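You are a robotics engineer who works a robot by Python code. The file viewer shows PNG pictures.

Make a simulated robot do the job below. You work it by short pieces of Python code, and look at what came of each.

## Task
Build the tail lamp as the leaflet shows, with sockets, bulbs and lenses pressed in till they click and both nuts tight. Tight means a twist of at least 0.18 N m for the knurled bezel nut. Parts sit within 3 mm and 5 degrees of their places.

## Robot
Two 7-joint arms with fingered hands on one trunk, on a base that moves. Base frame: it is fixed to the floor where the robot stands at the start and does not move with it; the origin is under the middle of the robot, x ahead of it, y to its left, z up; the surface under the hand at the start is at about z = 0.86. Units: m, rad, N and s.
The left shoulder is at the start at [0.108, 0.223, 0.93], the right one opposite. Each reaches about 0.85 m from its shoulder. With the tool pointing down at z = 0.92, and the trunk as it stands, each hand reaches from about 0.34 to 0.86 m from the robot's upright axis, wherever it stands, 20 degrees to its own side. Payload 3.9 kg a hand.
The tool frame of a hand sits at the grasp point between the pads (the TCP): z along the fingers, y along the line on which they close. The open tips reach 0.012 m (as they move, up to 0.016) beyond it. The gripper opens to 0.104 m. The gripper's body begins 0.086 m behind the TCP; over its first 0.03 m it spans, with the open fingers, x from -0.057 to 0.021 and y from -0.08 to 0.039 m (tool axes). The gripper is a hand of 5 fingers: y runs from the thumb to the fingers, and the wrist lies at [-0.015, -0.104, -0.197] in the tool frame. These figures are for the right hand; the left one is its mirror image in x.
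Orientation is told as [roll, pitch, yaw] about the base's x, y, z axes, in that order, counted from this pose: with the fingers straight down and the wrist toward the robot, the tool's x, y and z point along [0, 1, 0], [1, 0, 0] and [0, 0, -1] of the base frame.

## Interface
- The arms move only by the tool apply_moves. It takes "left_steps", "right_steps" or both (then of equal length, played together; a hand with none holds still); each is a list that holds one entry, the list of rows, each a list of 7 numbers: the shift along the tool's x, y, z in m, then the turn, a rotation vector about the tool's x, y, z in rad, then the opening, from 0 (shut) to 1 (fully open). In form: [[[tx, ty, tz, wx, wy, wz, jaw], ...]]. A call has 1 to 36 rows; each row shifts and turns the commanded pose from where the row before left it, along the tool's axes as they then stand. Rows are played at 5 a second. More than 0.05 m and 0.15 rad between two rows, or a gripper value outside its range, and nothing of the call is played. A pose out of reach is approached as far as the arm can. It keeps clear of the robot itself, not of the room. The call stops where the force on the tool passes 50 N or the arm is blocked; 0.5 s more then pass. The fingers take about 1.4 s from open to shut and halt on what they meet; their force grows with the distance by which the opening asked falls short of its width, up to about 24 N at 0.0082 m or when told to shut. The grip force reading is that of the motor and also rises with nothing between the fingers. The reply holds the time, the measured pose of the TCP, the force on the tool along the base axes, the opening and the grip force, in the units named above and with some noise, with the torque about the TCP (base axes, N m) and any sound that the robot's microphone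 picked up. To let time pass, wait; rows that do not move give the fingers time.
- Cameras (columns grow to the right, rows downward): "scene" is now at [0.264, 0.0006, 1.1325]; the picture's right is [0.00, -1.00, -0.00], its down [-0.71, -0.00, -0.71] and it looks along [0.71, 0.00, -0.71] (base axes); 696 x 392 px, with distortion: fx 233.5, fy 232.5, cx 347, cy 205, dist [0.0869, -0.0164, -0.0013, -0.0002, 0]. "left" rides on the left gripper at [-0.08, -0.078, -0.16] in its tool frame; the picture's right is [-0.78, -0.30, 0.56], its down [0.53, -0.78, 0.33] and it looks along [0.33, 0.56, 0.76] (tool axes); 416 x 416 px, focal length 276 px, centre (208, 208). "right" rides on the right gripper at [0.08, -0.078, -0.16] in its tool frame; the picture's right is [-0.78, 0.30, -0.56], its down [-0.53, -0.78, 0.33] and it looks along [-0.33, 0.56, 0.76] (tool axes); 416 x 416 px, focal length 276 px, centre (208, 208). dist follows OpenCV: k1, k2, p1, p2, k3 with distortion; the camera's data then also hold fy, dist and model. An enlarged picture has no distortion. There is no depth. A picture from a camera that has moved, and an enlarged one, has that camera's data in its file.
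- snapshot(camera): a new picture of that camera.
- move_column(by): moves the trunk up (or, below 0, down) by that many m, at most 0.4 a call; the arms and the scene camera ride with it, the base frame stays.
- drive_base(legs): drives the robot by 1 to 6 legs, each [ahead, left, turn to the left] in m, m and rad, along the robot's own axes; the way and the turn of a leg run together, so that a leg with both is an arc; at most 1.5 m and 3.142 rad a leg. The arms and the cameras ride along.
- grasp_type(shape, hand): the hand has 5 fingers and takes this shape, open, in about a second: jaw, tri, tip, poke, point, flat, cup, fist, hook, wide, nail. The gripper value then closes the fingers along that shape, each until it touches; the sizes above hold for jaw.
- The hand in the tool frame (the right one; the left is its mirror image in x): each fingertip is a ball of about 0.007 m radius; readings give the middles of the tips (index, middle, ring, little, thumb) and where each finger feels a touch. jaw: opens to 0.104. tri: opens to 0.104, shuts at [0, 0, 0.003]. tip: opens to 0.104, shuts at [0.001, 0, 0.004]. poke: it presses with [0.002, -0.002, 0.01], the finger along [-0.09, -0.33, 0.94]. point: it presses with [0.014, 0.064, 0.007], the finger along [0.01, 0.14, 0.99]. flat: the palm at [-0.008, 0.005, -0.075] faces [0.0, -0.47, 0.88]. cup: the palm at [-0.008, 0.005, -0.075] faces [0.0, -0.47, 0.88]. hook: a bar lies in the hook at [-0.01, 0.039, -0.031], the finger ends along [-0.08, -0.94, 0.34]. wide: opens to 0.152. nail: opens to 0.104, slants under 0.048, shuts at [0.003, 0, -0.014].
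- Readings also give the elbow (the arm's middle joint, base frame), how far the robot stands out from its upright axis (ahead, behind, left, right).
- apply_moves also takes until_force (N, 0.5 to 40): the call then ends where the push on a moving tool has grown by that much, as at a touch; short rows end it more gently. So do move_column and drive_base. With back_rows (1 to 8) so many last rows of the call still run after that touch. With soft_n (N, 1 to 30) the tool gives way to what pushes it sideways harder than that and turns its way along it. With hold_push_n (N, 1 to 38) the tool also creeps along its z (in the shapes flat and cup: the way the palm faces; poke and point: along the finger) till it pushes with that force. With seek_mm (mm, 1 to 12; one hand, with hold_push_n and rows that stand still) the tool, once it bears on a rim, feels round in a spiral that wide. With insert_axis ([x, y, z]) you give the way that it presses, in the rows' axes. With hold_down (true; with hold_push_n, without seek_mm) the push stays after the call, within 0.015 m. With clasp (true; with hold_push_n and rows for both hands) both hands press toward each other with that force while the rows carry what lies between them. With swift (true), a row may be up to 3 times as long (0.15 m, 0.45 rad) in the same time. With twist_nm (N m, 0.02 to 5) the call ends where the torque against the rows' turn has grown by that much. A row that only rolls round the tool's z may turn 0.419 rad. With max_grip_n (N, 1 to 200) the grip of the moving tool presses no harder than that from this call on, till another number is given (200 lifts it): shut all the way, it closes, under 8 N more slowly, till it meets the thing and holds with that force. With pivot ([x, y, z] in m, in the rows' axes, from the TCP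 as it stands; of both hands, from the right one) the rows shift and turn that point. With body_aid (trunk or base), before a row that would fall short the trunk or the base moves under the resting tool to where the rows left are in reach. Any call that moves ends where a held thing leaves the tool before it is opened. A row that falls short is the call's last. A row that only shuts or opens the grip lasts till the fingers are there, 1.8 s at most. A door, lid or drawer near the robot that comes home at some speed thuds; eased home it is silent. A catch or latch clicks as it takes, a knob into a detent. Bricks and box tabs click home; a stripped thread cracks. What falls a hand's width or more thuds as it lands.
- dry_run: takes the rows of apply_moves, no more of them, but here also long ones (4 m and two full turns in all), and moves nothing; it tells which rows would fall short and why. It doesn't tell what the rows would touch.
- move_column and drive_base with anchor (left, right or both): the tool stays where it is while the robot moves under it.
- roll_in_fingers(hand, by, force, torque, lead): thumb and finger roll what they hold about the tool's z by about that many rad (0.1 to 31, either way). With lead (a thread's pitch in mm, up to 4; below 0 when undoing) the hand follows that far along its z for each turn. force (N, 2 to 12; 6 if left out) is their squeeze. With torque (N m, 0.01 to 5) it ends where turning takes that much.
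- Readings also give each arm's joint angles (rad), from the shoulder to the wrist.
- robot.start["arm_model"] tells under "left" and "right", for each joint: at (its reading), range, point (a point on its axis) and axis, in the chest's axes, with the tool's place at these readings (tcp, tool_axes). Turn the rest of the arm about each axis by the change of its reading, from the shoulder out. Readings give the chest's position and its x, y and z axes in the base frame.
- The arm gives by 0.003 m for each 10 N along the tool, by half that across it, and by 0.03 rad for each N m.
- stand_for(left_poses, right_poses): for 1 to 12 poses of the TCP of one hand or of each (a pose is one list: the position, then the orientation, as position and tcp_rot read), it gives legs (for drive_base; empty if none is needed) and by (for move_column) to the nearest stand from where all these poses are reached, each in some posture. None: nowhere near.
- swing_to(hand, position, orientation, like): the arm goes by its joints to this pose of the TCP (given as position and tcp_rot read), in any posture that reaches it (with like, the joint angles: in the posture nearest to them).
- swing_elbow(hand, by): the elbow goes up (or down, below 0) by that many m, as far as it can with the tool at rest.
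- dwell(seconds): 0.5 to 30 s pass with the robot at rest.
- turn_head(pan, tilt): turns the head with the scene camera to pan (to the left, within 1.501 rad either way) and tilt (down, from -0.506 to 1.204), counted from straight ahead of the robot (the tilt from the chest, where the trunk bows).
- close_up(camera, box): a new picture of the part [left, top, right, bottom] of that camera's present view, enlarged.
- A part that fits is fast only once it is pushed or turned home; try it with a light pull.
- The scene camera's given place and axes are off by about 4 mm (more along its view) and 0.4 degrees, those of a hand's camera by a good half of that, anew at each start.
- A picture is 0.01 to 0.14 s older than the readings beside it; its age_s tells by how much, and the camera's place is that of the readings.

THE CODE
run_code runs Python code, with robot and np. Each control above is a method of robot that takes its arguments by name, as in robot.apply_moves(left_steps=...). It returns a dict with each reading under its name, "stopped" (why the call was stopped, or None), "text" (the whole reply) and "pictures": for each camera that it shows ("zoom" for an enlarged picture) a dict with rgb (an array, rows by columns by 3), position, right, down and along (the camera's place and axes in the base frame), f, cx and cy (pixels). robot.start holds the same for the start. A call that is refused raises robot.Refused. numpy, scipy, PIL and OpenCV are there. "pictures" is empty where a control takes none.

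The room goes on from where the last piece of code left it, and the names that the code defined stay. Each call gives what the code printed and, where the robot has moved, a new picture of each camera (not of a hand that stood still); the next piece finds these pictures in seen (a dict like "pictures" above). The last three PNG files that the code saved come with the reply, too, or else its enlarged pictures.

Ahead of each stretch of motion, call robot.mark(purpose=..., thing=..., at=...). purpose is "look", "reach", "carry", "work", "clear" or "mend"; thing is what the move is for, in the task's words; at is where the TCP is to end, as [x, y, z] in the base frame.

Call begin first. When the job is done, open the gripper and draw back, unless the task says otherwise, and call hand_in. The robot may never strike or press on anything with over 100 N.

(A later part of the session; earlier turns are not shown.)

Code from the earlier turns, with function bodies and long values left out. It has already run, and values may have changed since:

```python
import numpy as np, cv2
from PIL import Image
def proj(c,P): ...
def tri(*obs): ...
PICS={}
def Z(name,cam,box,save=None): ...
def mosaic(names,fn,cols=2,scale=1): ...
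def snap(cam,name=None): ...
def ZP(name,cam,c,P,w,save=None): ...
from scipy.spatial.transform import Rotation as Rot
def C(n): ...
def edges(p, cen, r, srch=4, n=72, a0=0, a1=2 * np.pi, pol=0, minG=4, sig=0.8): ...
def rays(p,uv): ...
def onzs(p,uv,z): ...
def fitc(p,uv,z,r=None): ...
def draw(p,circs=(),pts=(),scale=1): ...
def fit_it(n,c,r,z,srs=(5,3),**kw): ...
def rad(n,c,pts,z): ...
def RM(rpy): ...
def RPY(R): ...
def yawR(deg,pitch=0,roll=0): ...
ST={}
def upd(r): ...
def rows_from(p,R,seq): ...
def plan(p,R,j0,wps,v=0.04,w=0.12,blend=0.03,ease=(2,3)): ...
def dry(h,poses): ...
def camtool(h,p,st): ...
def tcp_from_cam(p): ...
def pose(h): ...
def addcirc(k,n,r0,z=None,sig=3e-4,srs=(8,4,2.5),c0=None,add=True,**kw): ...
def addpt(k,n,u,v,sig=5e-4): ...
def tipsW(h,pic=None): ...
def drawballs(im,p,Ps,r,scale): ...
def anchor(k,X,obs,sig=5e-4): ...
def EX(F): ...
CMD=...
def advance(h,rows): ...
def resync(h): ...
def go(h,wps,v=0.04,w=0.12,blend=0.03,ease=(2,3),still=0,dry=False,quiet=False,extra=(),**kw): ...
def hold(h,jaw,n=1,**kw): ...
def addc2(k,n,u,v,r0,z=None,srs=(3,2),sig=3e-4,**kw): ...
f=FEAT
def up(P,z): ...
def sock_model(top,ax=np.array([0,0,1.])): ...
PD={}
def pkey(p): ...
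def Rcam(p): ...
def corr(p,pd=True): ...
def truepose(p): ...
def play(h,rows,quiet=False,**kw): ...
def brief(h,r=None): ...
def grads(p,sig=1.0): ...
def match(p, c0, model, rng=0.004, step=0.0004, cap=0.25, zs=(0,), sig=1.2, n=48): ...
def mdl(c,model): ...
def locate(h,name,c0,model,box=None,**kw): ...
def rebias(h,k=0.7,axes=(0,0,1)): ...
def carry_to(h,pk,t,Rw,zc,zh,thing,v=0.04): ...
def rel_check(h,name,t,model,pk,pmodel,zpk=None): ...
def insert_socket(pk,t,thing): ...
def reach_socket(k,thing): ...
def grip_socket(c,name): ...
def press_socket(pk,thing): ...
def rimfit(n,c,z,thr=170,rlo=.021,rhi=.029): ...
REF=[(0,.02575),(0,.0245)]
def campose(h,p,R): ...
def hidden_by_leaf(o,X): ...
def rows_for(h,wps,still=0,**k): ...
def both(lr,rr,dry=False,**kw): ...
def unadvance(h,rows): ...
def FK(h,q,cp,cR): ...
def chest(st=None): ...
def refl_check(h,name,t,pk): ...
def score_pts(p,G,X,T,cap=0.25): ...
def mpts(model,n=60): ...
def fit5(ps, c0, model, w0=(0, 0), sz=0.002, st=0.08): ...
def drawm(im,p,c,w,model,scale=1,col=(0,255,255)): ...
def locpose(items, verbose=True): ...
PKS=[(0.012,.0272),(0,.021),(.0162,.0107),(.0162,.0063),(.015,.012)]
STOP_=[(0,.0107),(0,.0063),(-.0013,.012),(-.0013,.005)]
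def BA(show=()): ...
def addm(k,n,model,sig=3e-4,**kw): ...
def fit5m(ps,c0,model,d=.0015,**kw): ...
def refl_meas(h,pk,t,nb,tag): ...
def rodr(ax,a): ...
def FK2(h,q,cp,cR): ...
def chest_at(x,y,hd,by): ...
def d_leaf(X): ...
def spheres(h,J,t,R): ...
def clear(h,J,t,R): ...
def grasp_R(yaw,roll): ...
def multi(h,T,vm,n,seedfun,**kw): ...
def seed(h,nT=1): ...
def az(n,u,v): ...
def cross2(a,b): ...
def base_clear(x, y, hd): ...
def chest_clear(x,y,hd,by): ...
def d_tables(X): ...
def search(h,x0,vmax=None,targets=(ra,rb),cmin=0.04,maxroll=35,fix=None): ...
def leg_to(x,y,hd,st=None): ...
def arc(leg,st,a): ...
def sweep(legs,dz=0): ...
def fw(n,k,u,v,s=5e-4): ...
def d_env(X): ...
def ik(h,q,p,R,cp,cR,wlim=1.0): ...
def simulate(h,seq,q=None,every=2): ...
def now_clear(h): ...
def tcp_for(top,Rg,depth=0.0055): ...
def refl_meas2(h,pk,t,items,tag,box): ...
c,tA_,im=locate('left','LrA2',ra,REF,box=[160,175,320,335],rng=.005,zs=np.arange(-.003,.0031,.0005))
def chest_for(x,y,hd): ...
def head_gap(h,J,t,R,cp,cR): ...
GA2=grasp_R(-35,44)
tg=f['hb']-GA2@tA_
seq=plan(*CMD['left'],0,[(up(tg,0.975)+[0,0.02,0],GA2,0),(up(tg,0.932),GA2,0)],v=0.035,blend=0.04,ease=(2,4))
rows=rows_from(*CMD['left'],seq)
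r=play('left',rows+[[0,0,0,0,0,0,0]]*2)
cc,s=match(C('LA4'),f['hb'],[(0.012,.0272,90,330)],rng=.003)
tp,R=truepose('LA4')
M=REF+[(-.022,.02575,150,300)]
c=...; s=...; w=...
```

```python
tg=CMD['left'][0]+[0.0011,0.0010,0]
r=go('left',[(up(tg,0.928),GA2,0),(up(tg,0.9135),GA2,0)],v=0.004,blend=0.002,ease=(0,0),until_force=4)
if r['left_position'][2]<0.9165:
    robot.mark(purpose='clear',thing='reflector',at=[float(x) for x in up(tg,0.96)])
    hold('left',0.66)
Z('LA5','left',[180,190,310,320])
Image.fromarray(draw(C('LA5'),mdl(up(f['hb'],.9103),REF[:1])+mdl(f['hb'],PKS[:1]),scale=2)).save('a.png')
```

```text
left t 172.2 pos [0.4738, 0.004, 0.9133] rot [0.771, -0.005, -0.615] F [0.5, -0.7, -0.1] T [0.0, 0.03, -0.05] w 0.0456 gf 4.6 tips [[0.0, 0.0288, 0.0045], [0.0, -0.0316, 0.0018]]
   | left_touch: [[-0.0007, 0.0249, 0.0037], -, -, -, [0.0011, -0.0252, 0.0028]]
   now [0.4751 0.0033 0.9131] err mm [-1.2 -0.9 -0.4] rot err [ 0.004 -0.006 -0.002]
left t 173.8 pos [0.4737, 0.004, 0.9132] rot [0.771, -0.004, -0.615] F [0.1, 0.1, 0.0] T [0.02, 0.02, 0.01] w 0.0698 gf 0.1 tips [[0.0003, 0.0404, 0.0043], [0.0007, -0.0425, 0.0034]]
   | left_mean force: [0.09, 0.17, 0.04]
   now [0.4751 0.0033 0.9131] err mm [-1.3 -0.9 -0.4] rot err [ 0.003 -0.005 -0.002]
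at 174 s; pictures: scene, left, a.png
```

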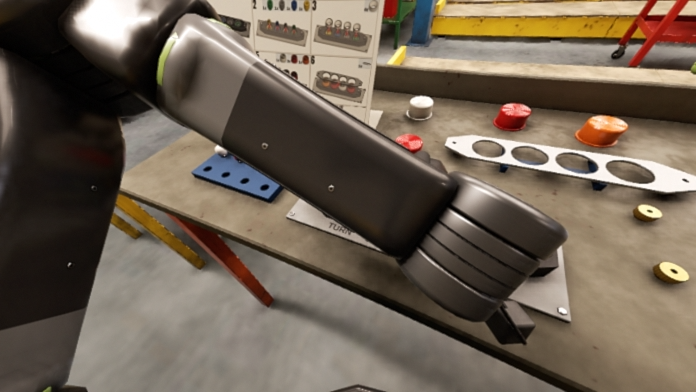

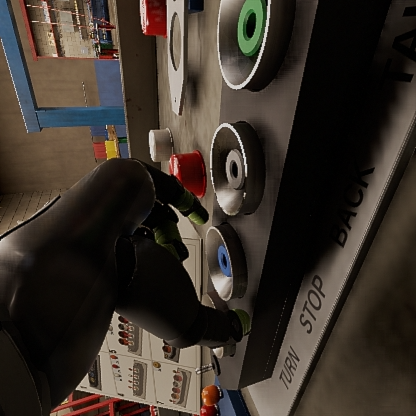

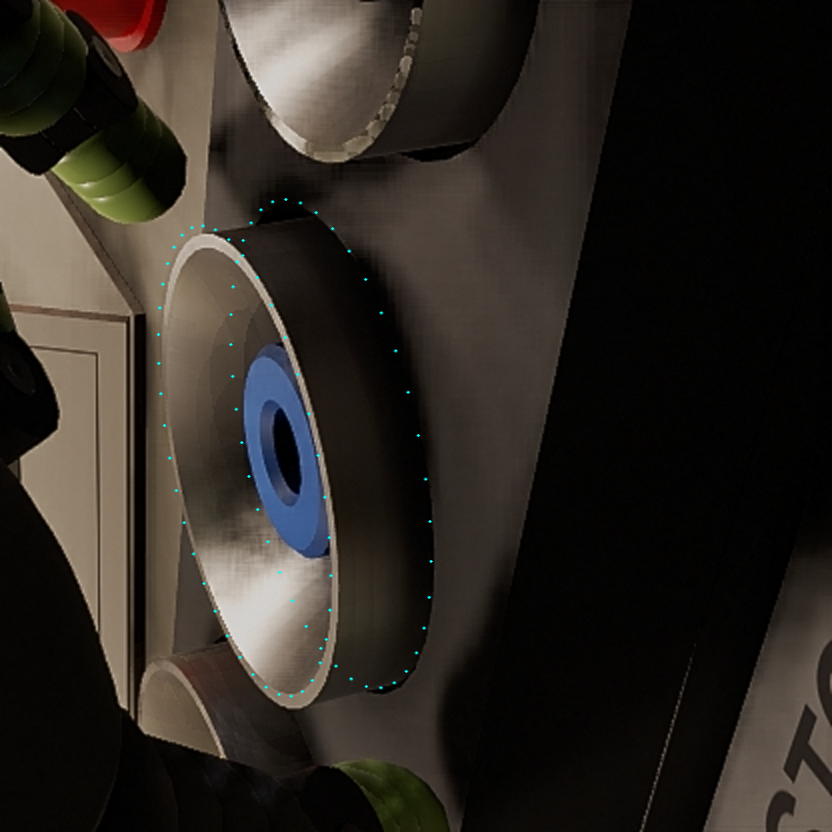

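```python
Y=yawR(-14); p,R=CMD['left']; CMD['left']=(p+[-0.0015,-0.0005,0],R)
robot.mark(purpose='reach',thing='orange bulb',at=[float(x) for x in up(f['bo'],0.894)])
r=go('left',[(up(CMD['left'][0],0.955),GA2,0.66),(up(f['bo'],0.975),Y,0.34),(up(f['bo'],0.922),Y,0.33)],v=0.04,blend=[0.03,0.04],ease=(2,4),still=1)
Lf=snap('left'); Z('Lbo1','left',[185,215,295,325]); ZP('Lbo1_2','left',corr(Lf),f['b1'],70); Sx=snap('scene'); ZP('Sbo1','scene',corr(Sx),f['bo'],70); ZP('S8_h','scene',corr(Sx),up((f['hb']+f['hw'])/2,.9),230)
BULB=[(.003,.0105),(-.003,.0105),(-.0143,.007),(-.0105,.007)]
mosaic([draw(C('Lbo1'),mdl(f['bo'],BULB),scale=1.5),draw(C('Sbo1'),mdl(f['bo'],BULB))],'a.png')
Image.fromarray(draw(C('S8_h'),sum([mdl(up(f[k],.9103),REF[:1]) for k in('hy','hb','hw','hg')],[]),scale=2)).save('b.png')
```

```text
left t 176.9 pos [0.5635, 0.2436, 0.9227] rot [0.001, 0.0, -0.244] F [0.5, -0.9, -0.2] T [0.02, 0.01, 0.06] w 0.0353 gf 0.1 tips [[-0.0002, 0.0234, 0.0035], [0.0001, -0.0245, 0.0035]]
   now [0.5638 0.2426 0.9217] err mm [ 1.5  0.6 -0.3] rot err [ 0.004  0.001 -0.001]
at 177 s; pictures: scene, left, a.png, b.png
```

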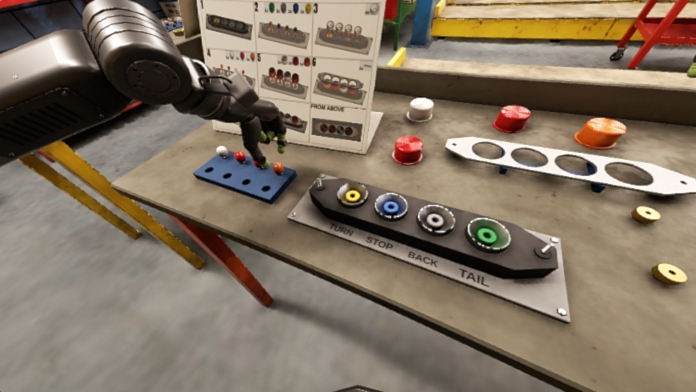

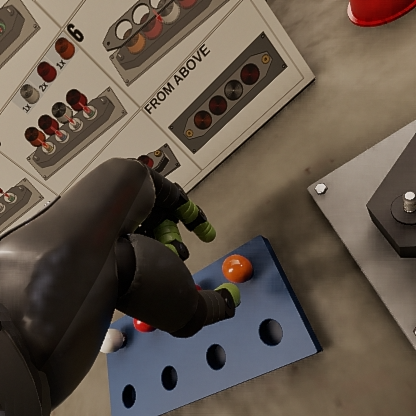

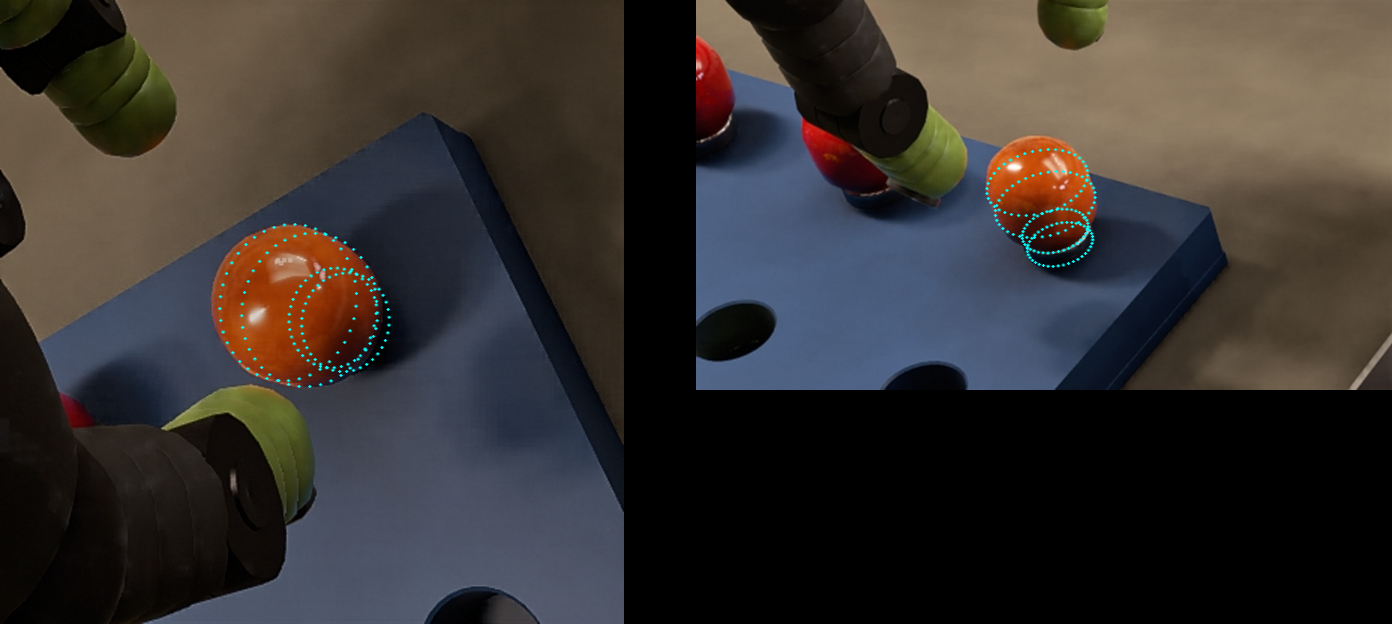

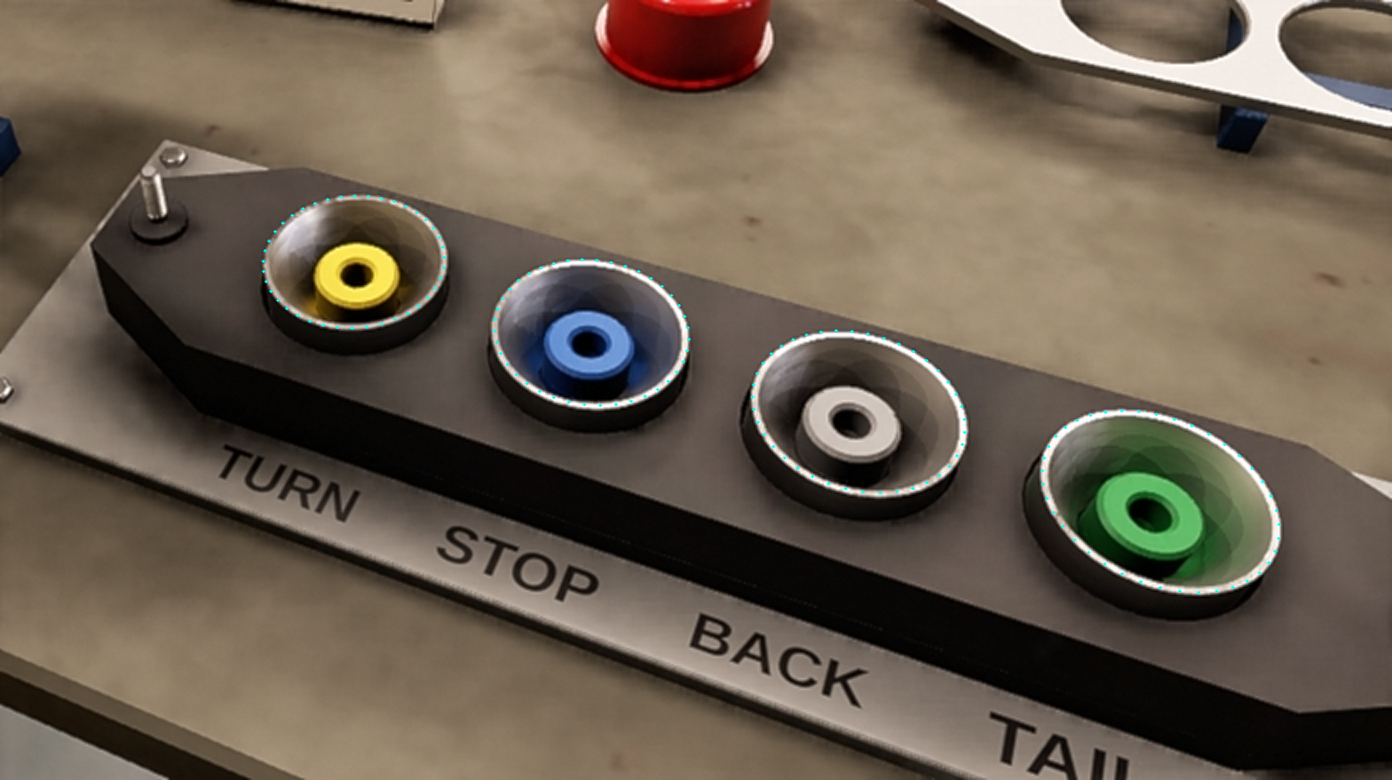

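```python
rebias('left',0.6,(1,1,1))
BZ=0.8945
def sil(p,c,ax=np.array([0,0,1.])):
    # outline of the bulb's glass as a capsule
    d=c-p['position']; d/=np.linalg.norm(d); a=ax-d*(ax@d); a/=np.linalg.norm(a); b=np.cross(d,a); t=np.linspace(0,2*np.pi,60,endpoint=False)
    n=np.cos(t)[:,None]*a+np.sin(t)[:,None]*b; T=-np.sin(t)[:,None]*a+np.cos(t)[:,None]*b
    return c+0.0105*n+0.0024*np.sign(np.cos(t))[:,None]*ax,T
def bulb_match(p,c0,rng=.003):
    G=grads(p,1.2); best=None; c=np.array(c0,float)
    for R_,S_ in((rng,.0005),(.0005,.000125)):
        g=np.arange(-R_,R_+1e-9,S_); Cs=[c+[a,b,0] for a in g for b in g]; s=[score_pts(p,G,*sil(p,x)).mean() for x in Cs]; c=Cs[int(np.argmax(s))]
    return c,max(s)
def bulb_loc(name,c0,h='left'):
    p=corr(Z(name,h,[175,205,285,315])); c,s=bulb_match(p,c0); t,R=tcp_from_cam(PICS[name])
    print(name,c,round(s,2),'vs guess',((c-c0)*1000).round(1),'in tool',(R.T@(c-t)*1000).round(1))
    return c,R.T@(c-t),draw(p,mdl(c,[(-.0143,.007)]),pts=proj(p,sil(p,c)[0]))
r=go('left',[(up(f['bo'],BZ),Y,0.29)],v=0.012,ease=(1,2),still=1,extra=[[0,0,0,0,0,0,0]],max_grip_n=5)
c,tb,im=bulb_loc('Lbo2',f['bo']); ZP('Sbo2','scene',corr(snap('scene')),f['bo'],70); mosaic([im,draw(C('Sbo2'),mdl(f['bo'],BULB[2:3]))],'a.png')
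```

```text
rebias [0.8 0.7 0.1]
left t 179.5 pos [0.5611, 0.2437, 0.8942] rot [0.001, -0.002, -0.244] F [0.4, -0.8, 0.2] T [-0.02, -0.03, -0.01] w 0.013 gf 4.5 tips [[-0.001, 0.015, 0.0044], [-0.0001, -0.0158, 0.0025]]
   | left_mean force: [0.39, 0.01, 0.17]
   | left_touch: [[0.001, 0.0098, 0.005], -, -, -, [0.0005, -0.0108, 0.003]]
   now [0.5613 0.2414 0.894 ] err mm [-0.9 -0.5 -0.5] rot err [0.004 0.001 0.001]
Lbo2 [0.562  0.243  0.8902] 0.7 vs guess [-0.2  1.   0. ] in tool [1.6 0.3 3.7]
at 179 s; pictures: scene, left, a.png
```

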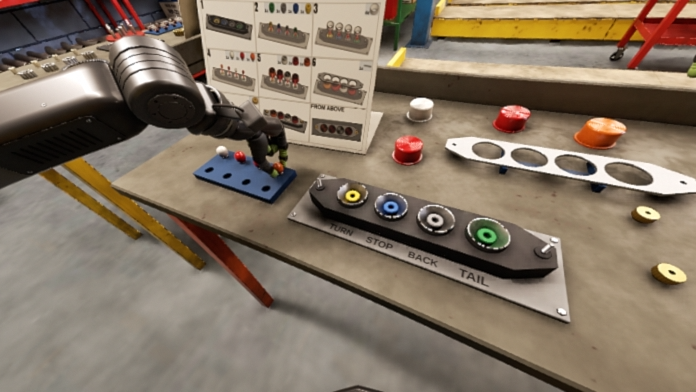

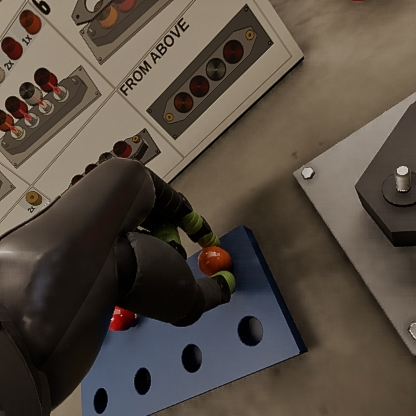

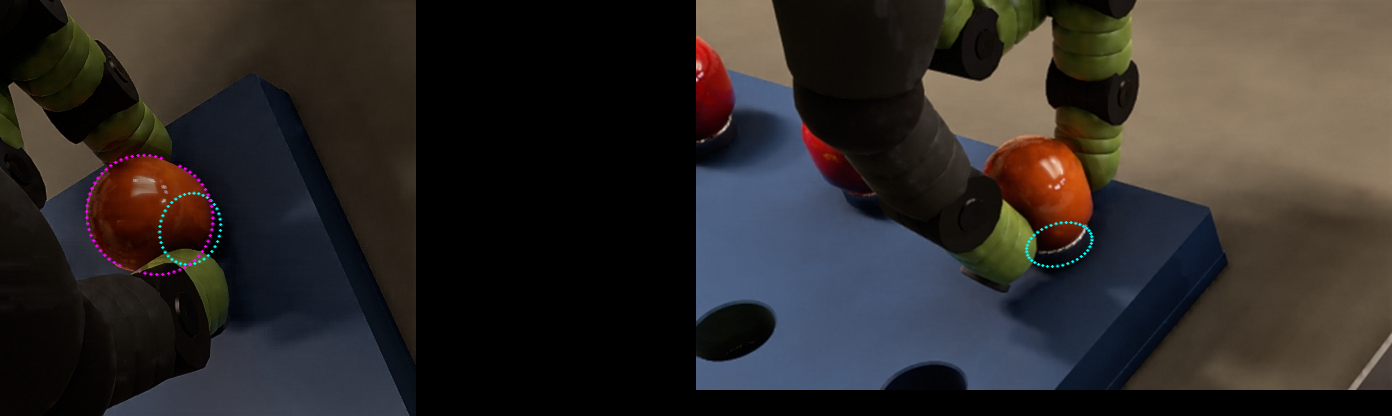

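```python
tb=np.array([0.0008,0.0,0.0038])
carry_to('left','hy',tb,Y,0.975,0.942,'orange bulb',v=0.035)
def bulb_view(tag,pk,t):
    Lf=snap('left'); c,t2,im=bulb_loc(tag,tcp_from_cam(Lf)[0]+tcp_from_cam(Lf)[1]@t)
    p=C(tag); hc,s=match(p,f['t'+pk[1]],STOP_,rng=.004); print('socket vs map',((hc-f['t'+pk[1]])*1000).round(1),round(s,2),'bulb - socket',((c-hc)*1000).round(1))
    ZP(tag+'s','scene',corr(snap('scene')),up(f[pk],.915),90)
    M=[(-.0143,.007),(-.0243,.0045)]
    mosaic([draw(p,mdl(c,M)+mdl(hc,STOP_[:2]),pts=proj(p,sil(p,c)[0]),scale=1.5),draw(C(tag+'s'),mdl(c,M)+mdl(f['t'+pk[1]],STOP_[1:2]))],'a.png')
    return c,t2,hc
c,tb,hc=bulb_view('Lbo3','hy',tb)
Image.fromarray(cv2.resize(PICS['Lbo3s']['rgb'],None,fx=2,fy=2,interpolation=cv2.INTER_CUBIC)).save('b.png')
```

```text
left t 182.6 pos [0.4929, 0.0724, 0.9412] rot [0.003, 0.0, -0.244] F [0.2, -0.7, -0.4] T [-0.04, 0.0, -0.02] w 0.0129 gf 4.8 tips [[-0.001, 0.015, 0.0044], [-0.0001, -0.0158, 0.0025]]
   | left_touch: [[0.0012, 0.0097, 0.0043], -, -, -, [0.0003, -0.0106, 0.003]]
   now [0.4939 0.0727 0.9426] err mm [-0.3 -0.2  0.6] rot err [ 0.006  0.001 -0.001]
Lbo3 [0.4946 0.0744 0.9388] 0.72 vs guess [0.5 0.9 0. ] in tool [1.8 0.3 3.8]
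socket vs map [-0.2  0.3  0. ] 0.68 bulb - socket [ 0.4  0.5 34.3]
at 183 s; pictures: scene, left, a.png, b.png
```

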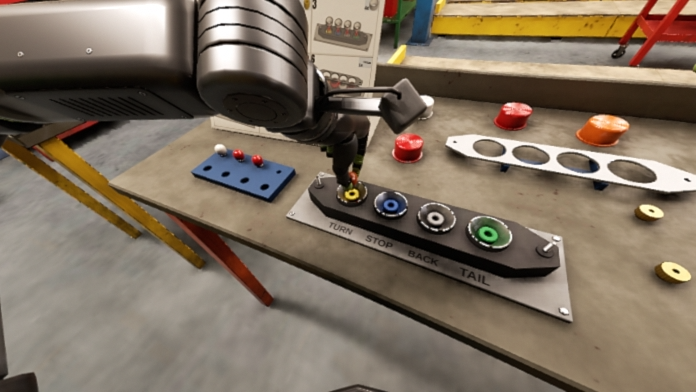

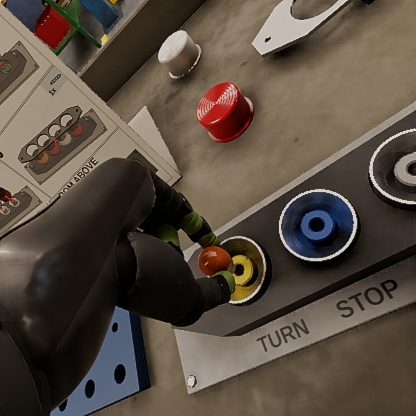

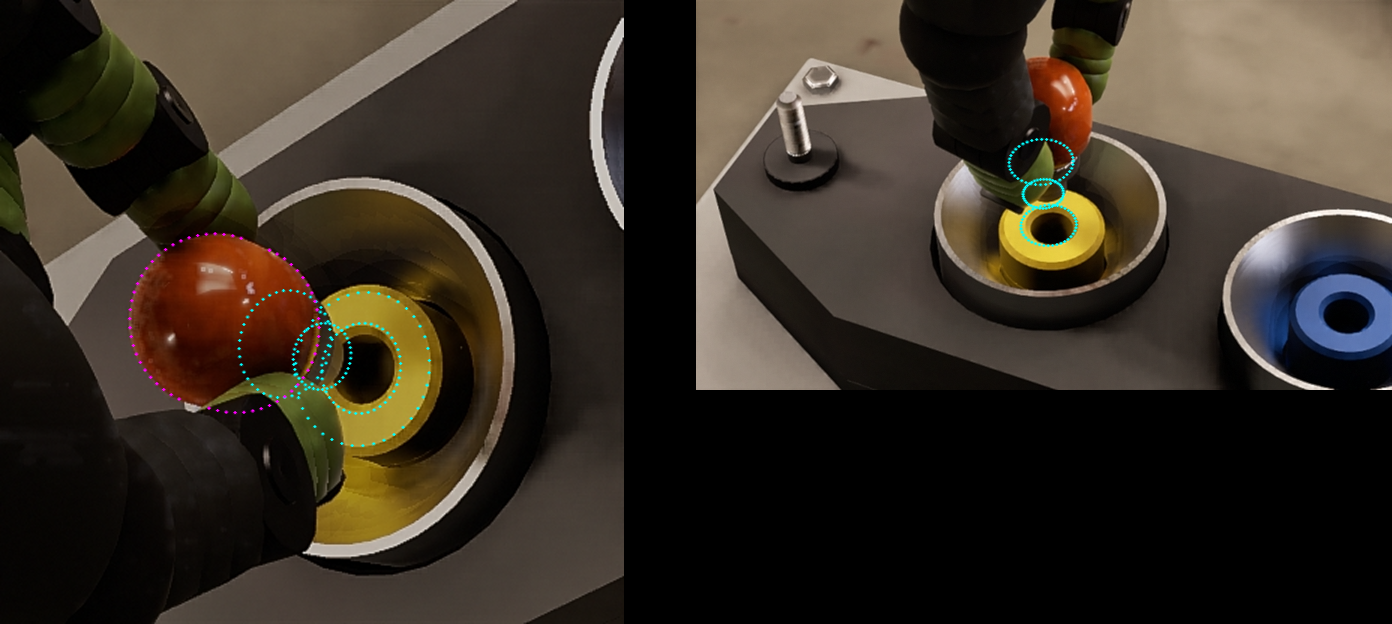

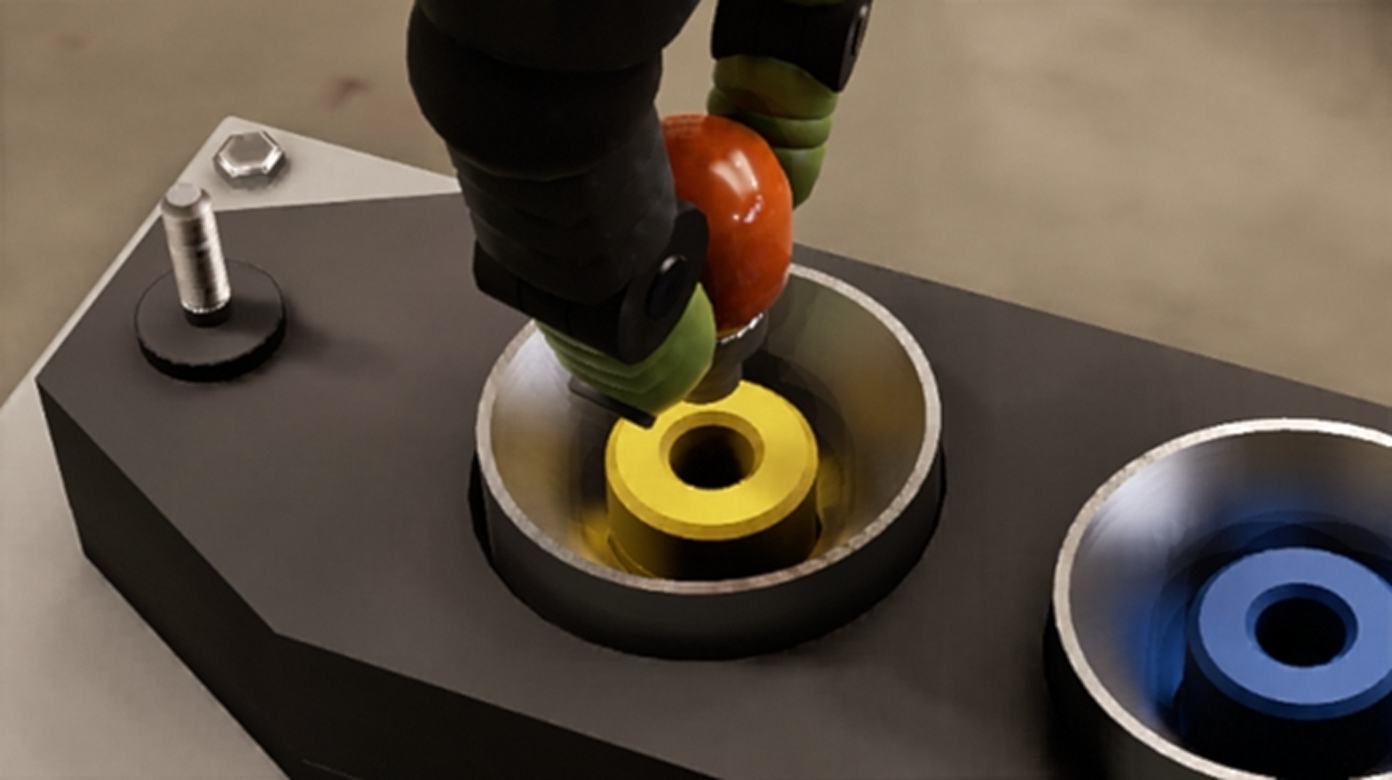

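```python
tg=CMD['left'][0]+[0.0,-0.0003,0]
r=go('left',[(up(tg,0.9205),Y,0)],v=0.003,ease=(0,0),until_force=6)
c,t_,hc=bulb_view('Lbo4','hy',tb)
```

```text
left t 184.6 pos [0.4921, 0.072, 0.9208] rot [0.001, -0.002, -0.244] F [-0.3, 0.1, 2.9] T [-0.01, 0.0, 0.02] w 0.0146 gf 4.7 tips [[-0.0015, 0.0139, 0.0037], [0.0, -0.0174, 0.0036]]
   | left_touch: [[0.0006, 0.0104, 0.0039], -, -, -, [0.0008, -0.0115, 0.0033]]
   | heard: snap
   now [0.4933 0.0726 0.922 ] err mm [-0.9 -0.1  1.5] rot err [ 0.005 -0.002 -0.001]
Lbo4 [0.4936 0.074  0.9182] 0.72 vs guess [-0.4 -0.3  0. ] in tool [ 1.4 -0.   3.8]
socket vs map [-0.8  0.5  0. ] 0.48 bulb - socket [-0.  -0.1 13.7]
at 185 s; pictures: scene, left, a.png
```

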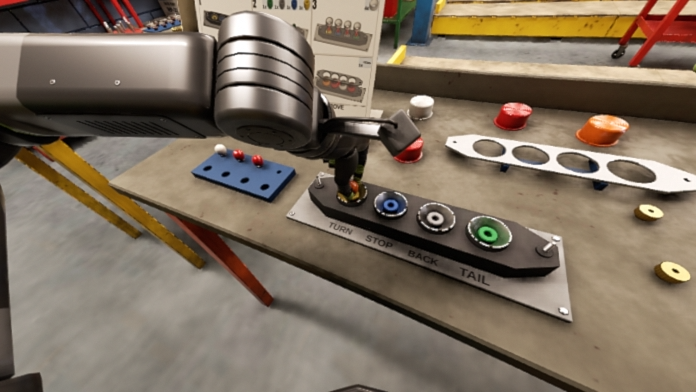

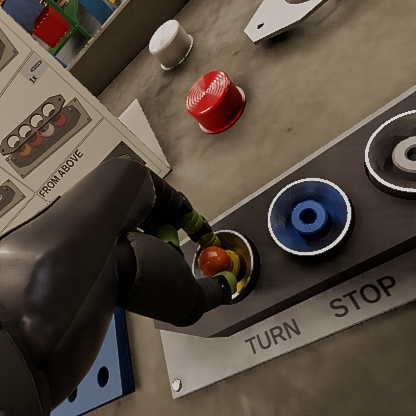

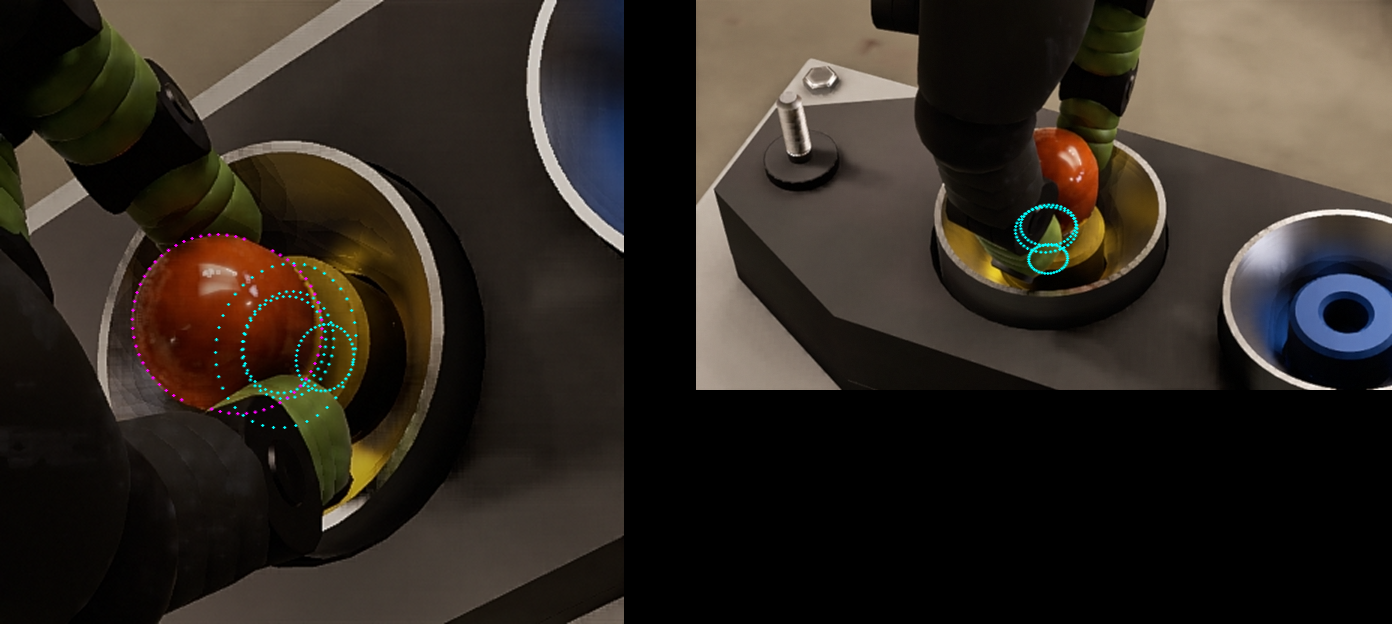

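```python
def release_bulb(thing):
    robot.mark(purpose='clear',thing=thing,at=[float(x) for x in up(CMD['left'][0],0.96)])
    play('left',[[0,0,-0.0015,0,0,0,0.0],[0,0,0,0,0,0,0.26]],quiet=False)
def reach_bulb(k,thing,Rw):
    robot.mark(purpose='reach',thing=thing,at=[float(x) for x in up(f[k],BZ)])
    r=go('left',[(up(CMD['left'][0],0.96),None,0.3),(up(f[k],0.965),Rw,0.33),(up(f[k],BZ+0.001),Rw,0.31)],v=0.045,blend=[0.025,0.04],ease=(2,4),still=1)
    return r
release_bulb('orange bulb')
r=reach_bulb('br1','red bulb',Y)
if not r['stopped']:
    c,t,im=bulb_loc('Lbr1',f['br1']); ZP('Sbo5','scene',corr(snap('scene')),up(f['hy'],.915),90)
    p=C('Sbo5'); cb=f['ty']+[0,0,.0143]; mosaic([im,draw(p,mdl(cb,BULB[2:3]),pts=proj(p,sil(p,cb)[0]))],'a.png')
```

```text
left t 186.3 pos [0.4935, 0.0735, 0.9213] rot [0.003, 0.0, -0.244] F [-1.3, 0.7, 0.5] T [0.0, -0.02, 0.0] w 0.0265 gf 0.0 tips [[-0.0013, 0.017, 0.003], [0.0003, -0.0166, 0.0016]]
   | left_touch: [[0.0, 0.0103, 0.0023], -, -, -, [0.0007, -0.0117, 0.002]]
   now [0.4931 0.0737 0.9216] err mm [-1.2  1.1 -0.4] rot err [0.005 0.001 0.   ]
left t 189.6 pos [0.5745, 0.2903, 0.8942] rot [0.001, 0.0, -0.244] F [-0.6, 0.4, 0.7] T [-0.01, 0.0, 0.03] w 0.0325 gf 0.0 tips [[0.0003, 0.0226, 0.0045], [0.0, -0.0255, 0.0033]]
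   now [0.5761 0.2903 0.8953] err mm [ 1.3 -0.  -0.2] rot err [ 0.002  0.    -0.001]
Lbr1 [0.5765 0.2907 0.8902] 0.79 vs guess [1.8 0.4 0. ] in tool [0.5 0.3 5.1]
at 190 s; pictures: scene, left, a.png
```

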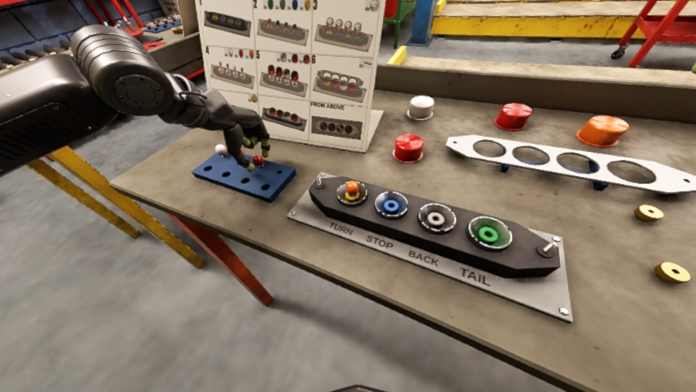

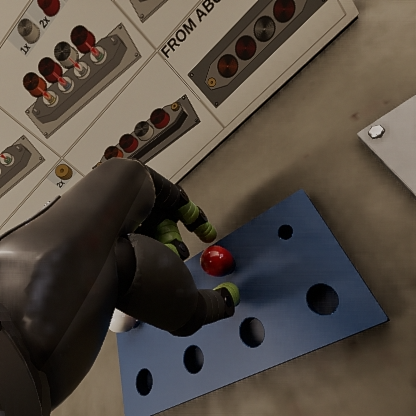

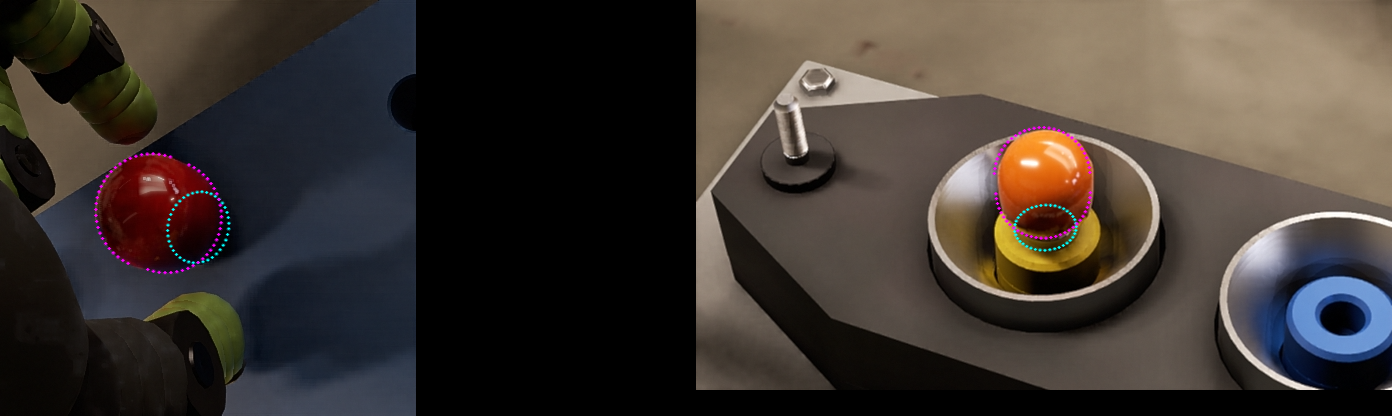

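```python
def do_bulb(k,pk,thing,Rw,tag,via=None):
    p,R=CMD['left']; play('left',rows_from(p,R,[(up(p,BZ),R,0.29)])+[[0,0,0,0,0,0,0.0]],max_grip_n=5)
    c,t,im=bulb_loc(tag+'a',f[k]); t=np.array([t[0]*0.6,t[1]*0.6,t[2]])
    if not 0.009<ST['left_grip_width']<0.022: print('grip?'); return False
    off=Rw@t; off[2]=0; tg=f[pk]-off
    robot.mark(purpose='carry',thing=thing,at=[float(x) for x in up(tg,0.922)])
    r=go('left',[(up(CMD['left'][0],0.98),R,0),(up(tg,0.978),Rw,0),(up(tg,0.942),Rw,0)],v=0.038,blend=[0.045,0.025],ease=(3,4),still=2)
    c,t,hc=bulb_view(tag+'b',pk,t)
    return c,t,hc
def insert_bulb(pk,c,hc,t,thing,tag):
    e=(np.array(ST['left_position'])+pose('left')[0])/2-CMD['left'][0]
    d=(c-hc)*0.7; d[2]=0; tg=CMD['left'][0]-d; Rw=CMD['left'][1]
    robot.mark(purpose='work',thing=thing,at=[float(x) for x in up(tg,0.922)])
    z=0.9187+t[2]-0.0025-e[2]*0.6
    r=go('left',[(up(tg,CMD['left'][0][2]-0.004),Rw,0),(up(tg,z),Rw,0)],v=0.003,blend=0.002,ease=(0,0),until_force=8)
    return 'snap' in r['text']
res=do_bulb('br1','hb','red bulb',Y,'Lr1')
```

```text
left t 191.2 pos [0.5736, 0.2916, 0.8938] rot [0.001, -0.002, -0.244] F [-0.1, -0.6, -0.2] T [-0.03, 0.02, -0.01] w 0.0157 gf 5.0 tips [[-0.0003, 0.0138, 0.0042], [-0.0001, -0.0169, 0.0032]]
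   | left_touch: [[0.0006, 0.0092, 0.0039], -, -, -, [0.0012, -0.0119, 0.0035]]
   now [0.5737 0.2901 0.8942] err mm [-1.  -0.2 -0.3] rot err [ 0.003  0.001 -0.002]
Lr1a [0.5733 0.292  0.8902] 0.69 vs guess [-1.5  1.6  0. ] in tool [ 1.7 -0.9  3.9]
left t 195.3 pos [0.4788, 0.0046, 0.9408] rot [0.003, 0.0, -0.244] F [-0.6, -0.3, 0.0] T [-0.01, -0.01, -0.01] w 0.0151 gf 5.3 tips [[-0.0003, 0.0138, 0.0042], [-0.0001, -0.0169, 0.0032]]
   | left_mean force: [0.06, 0.01, 0.0]
   | left_touch: [[0.0011, 0.0092, 0.0043], -, -, -, [0.0014, -0.0112, 0.0027]]
   now [0.4788 0.0041 0.9419] err mm [ 1.4 -0.7 -0.1] rot err [ 0.003  0.    -0.002]
Lr1b [0.4783 0.0058 0.938 ] 0.68 vs guess [-0.2  0.6  0. ] in tool [ 1.5 -0.9  3.9]
socket vs map [0.  0.4 0. ] 0.69 bulb - socket [ 1.1 -0.5 33.2]
at 195 s; pictures: scene, left, a.png
```

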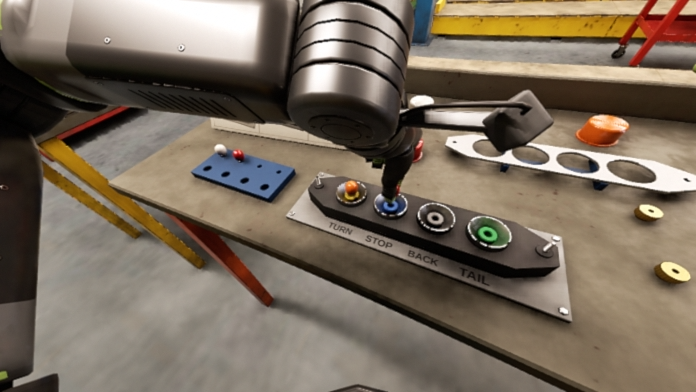

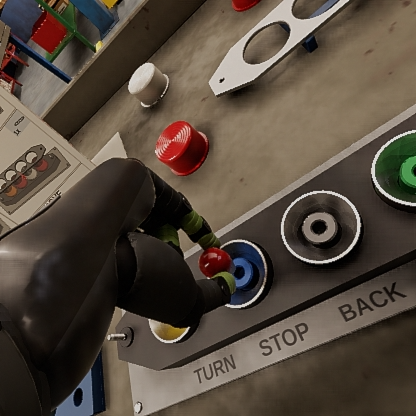

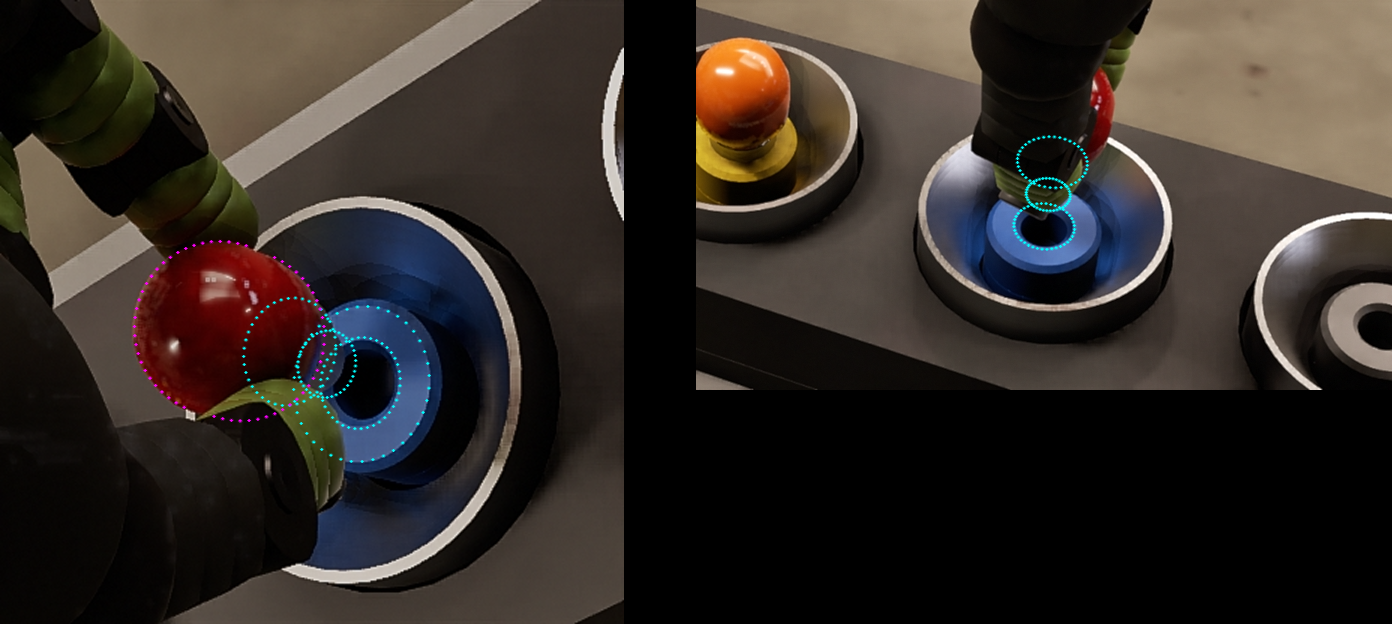

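```python
def release_bulb(thing):
    robot.mark(purpose='clear',thing=thing,at=[float(x) for x in up(CMD['left'][0],0.96)])
    play('left',[[0,0,-0.002,0,0,0,0.0],[0,0,0,0,0,0,0.285]],quiet=False)
def check_bulb(pk,tag):
    ZP(tag,'scene',corr(snap('scene')),up(f[pk],.915),100); p=C(tag); cb=f['t'+pk[1]]+[0,0,.0143]
    return draw(p,mdl(cb,BULB[2:3]),pts=proj(p,sil(p,cb)[0]))
c,t,hc=res
if insert_bulb('hb',c,hc,t,'red bulb','x'):
    release_bulb('red bulb'); r=reach_bulb('bw','white bulb',Y)
    if not r['stopped']:
        c,t,im=bulb_loc('Lbw1',f['bw']); mosaic([im,check_bulb('hb','Sbr5')],'a.png')
else: bulb_view('Lr1c','hb',t)
```

```text
left t 197.3 pos [0.4776, 0.0054, 0.9218] rot [0.0, -0.003, -0.245] F [2.1, -0.5, 4.1] T [0.01, -0.02, -0.02] w 0.0151 gf 5.2 tips [[-0.0003, 0.0138, 0.0042], [-0.0001, -0.0169, 0.0032]]
   | left_touch: [[0.0016, 0.0103, 0.0043], -, -, -, [0.0016, -0.0115, 0.0032]]
   | heard: snap
   now [0.4767 0.004  0.9216] err mm [ 0.1 -1.1  1.1] rot err [ 0.002 -0.002 -0.002]
left t 199.0 pos [0.4744, 0.0064, 0.9206] rot [0.003, 0.0, -0.244] F [0.1, 0.8, 0.4] T [0.01, -0.03, 0.02] w 0.0327 gf 0.1 tips [[-0.0007, 0.0221, 0.0038], [0.0001, -0.0264, 0.0021]]
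   | left_touch: [[-0.0026, 0.0256, 0.011], -, -, -, -]
   now [0.4751 0.0041 0.9223] err mm [-1.5 -1.  -0.2] rot err [ 0.005 -0.001 -0.001]
left t 202.9 pos [0.599, 0.3886, 0.8936] rot [0.001, -0.002, -0.244] F [-1.0, 0.8, -0.8] T [-0.02, -0.03, -0.02] w 0.0315 gf 0.1 tips [[-0.0004, 0.0225, 0.0041], [-0.0007, -0.024, 0.0037]]
   now [0.5995 0.3874 0.894 ] err mm [-0.2  0.3 -1.5] rot err [ 0.003 -0.001  0.   ]
Lbw1 [0.5994 0.3877 0.8904] 0.84 vs guess [-0.2  0.6  0. ] in tool [ 0.3 -0.2  3.7]
at 203 s; pictures: scene, left, a.png
```

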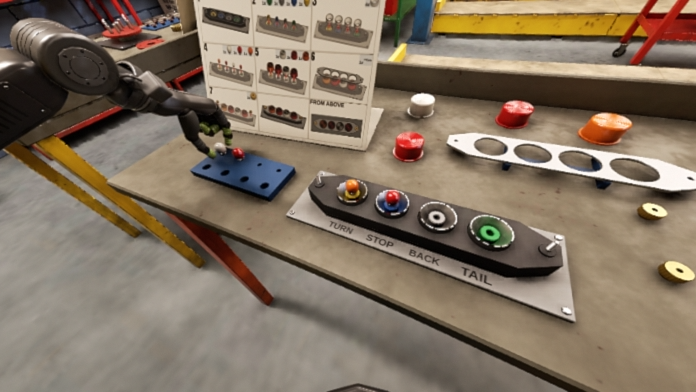

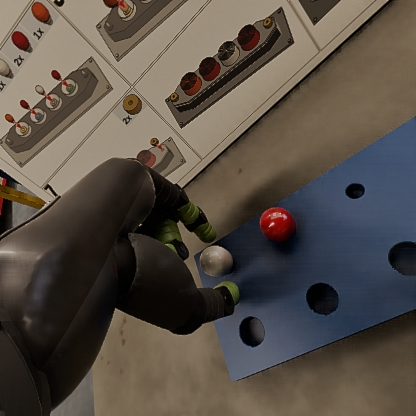

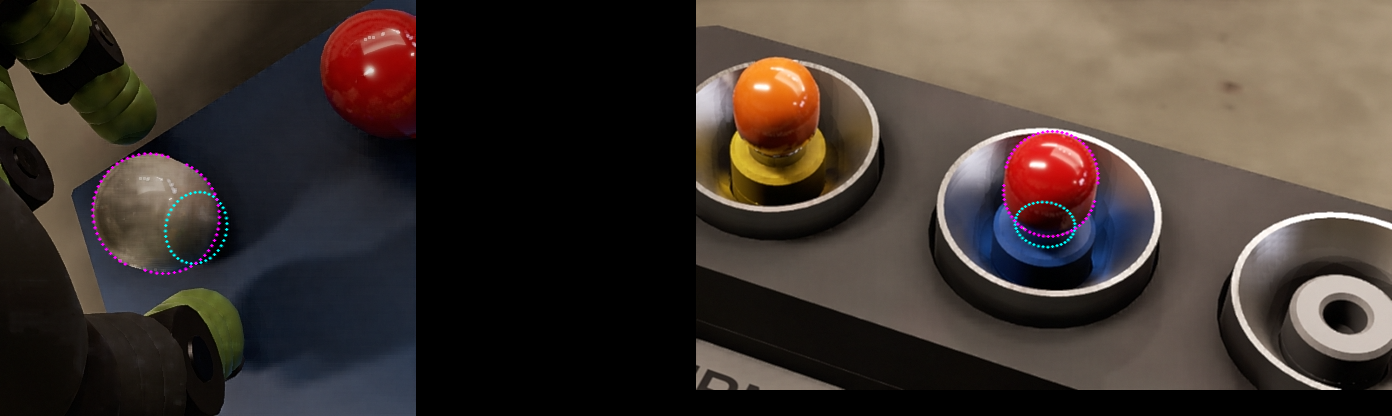

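```python
BZ=0.8953
res=do_bulb('bw','hw','white bulb',yawR(-25),'Lw')
```

```text
left t 204.5 pos [0.599, 0.3884, 0.8934] rot [0.001, 0.0, -0.244] F [0.9, 0.5, 0.1] T [0.02, -0.01, -0.02] w 0.0176 gf 5.2 tips [[-0.0013, 0.0152, 0.0037], [0.0003, -0.0163, 0.0033]]
   | left_touch: [[0.0008, 0.0102, 0.0038], -, -, -, [0.0003, -0.0111, 0.0034]]
   now [0.5995 0.3873 0.8939] err mm [-0.2  0.2 -1.4] rot err [ 0.003 -0.001 -0.   ]
Lwa [0.5993 0.3883 0.8904] 0.77 vs guess [-0.4  1.3  0. ] in tool [ 1.  -0.5  3.6]
left t 209.7 pos [0.4576, -0.0637, 0.9418] rot [0.002, -0.001, -0.435] F [-0.1, 0.3, -0.6] T [-0.01, -0.01, -0.01] w 0.0161 gf 4.8 tips [[-0.0013, 0.0152, 0.0037], [0.0003, -0.0163, 0.0033]]
   | left_mean force: [-0.1, -0.11, -0.08]
   | left_touch: [[0.0003, 0.009, 0.004], -, -, -, [0.0014, -0.01, 0.0027]]
   now [ 0.4577 -0.0648  0.9428] err mm [-2.1 -2.3  0.8] rot err [ 0.003 -0.001  0.002]
Lwb [ 0.4578 -0.0638  0.9392] 0.75 vs guess [0.1 0.4 0. ] in tool [ 1.  -0.3  3.6]
socket vs map [-0.7  0.   0. ] 0.67 bulb - socket [-1.3 -1.9 34.6]
at 210 s; pictures: scene, left, a.png
```

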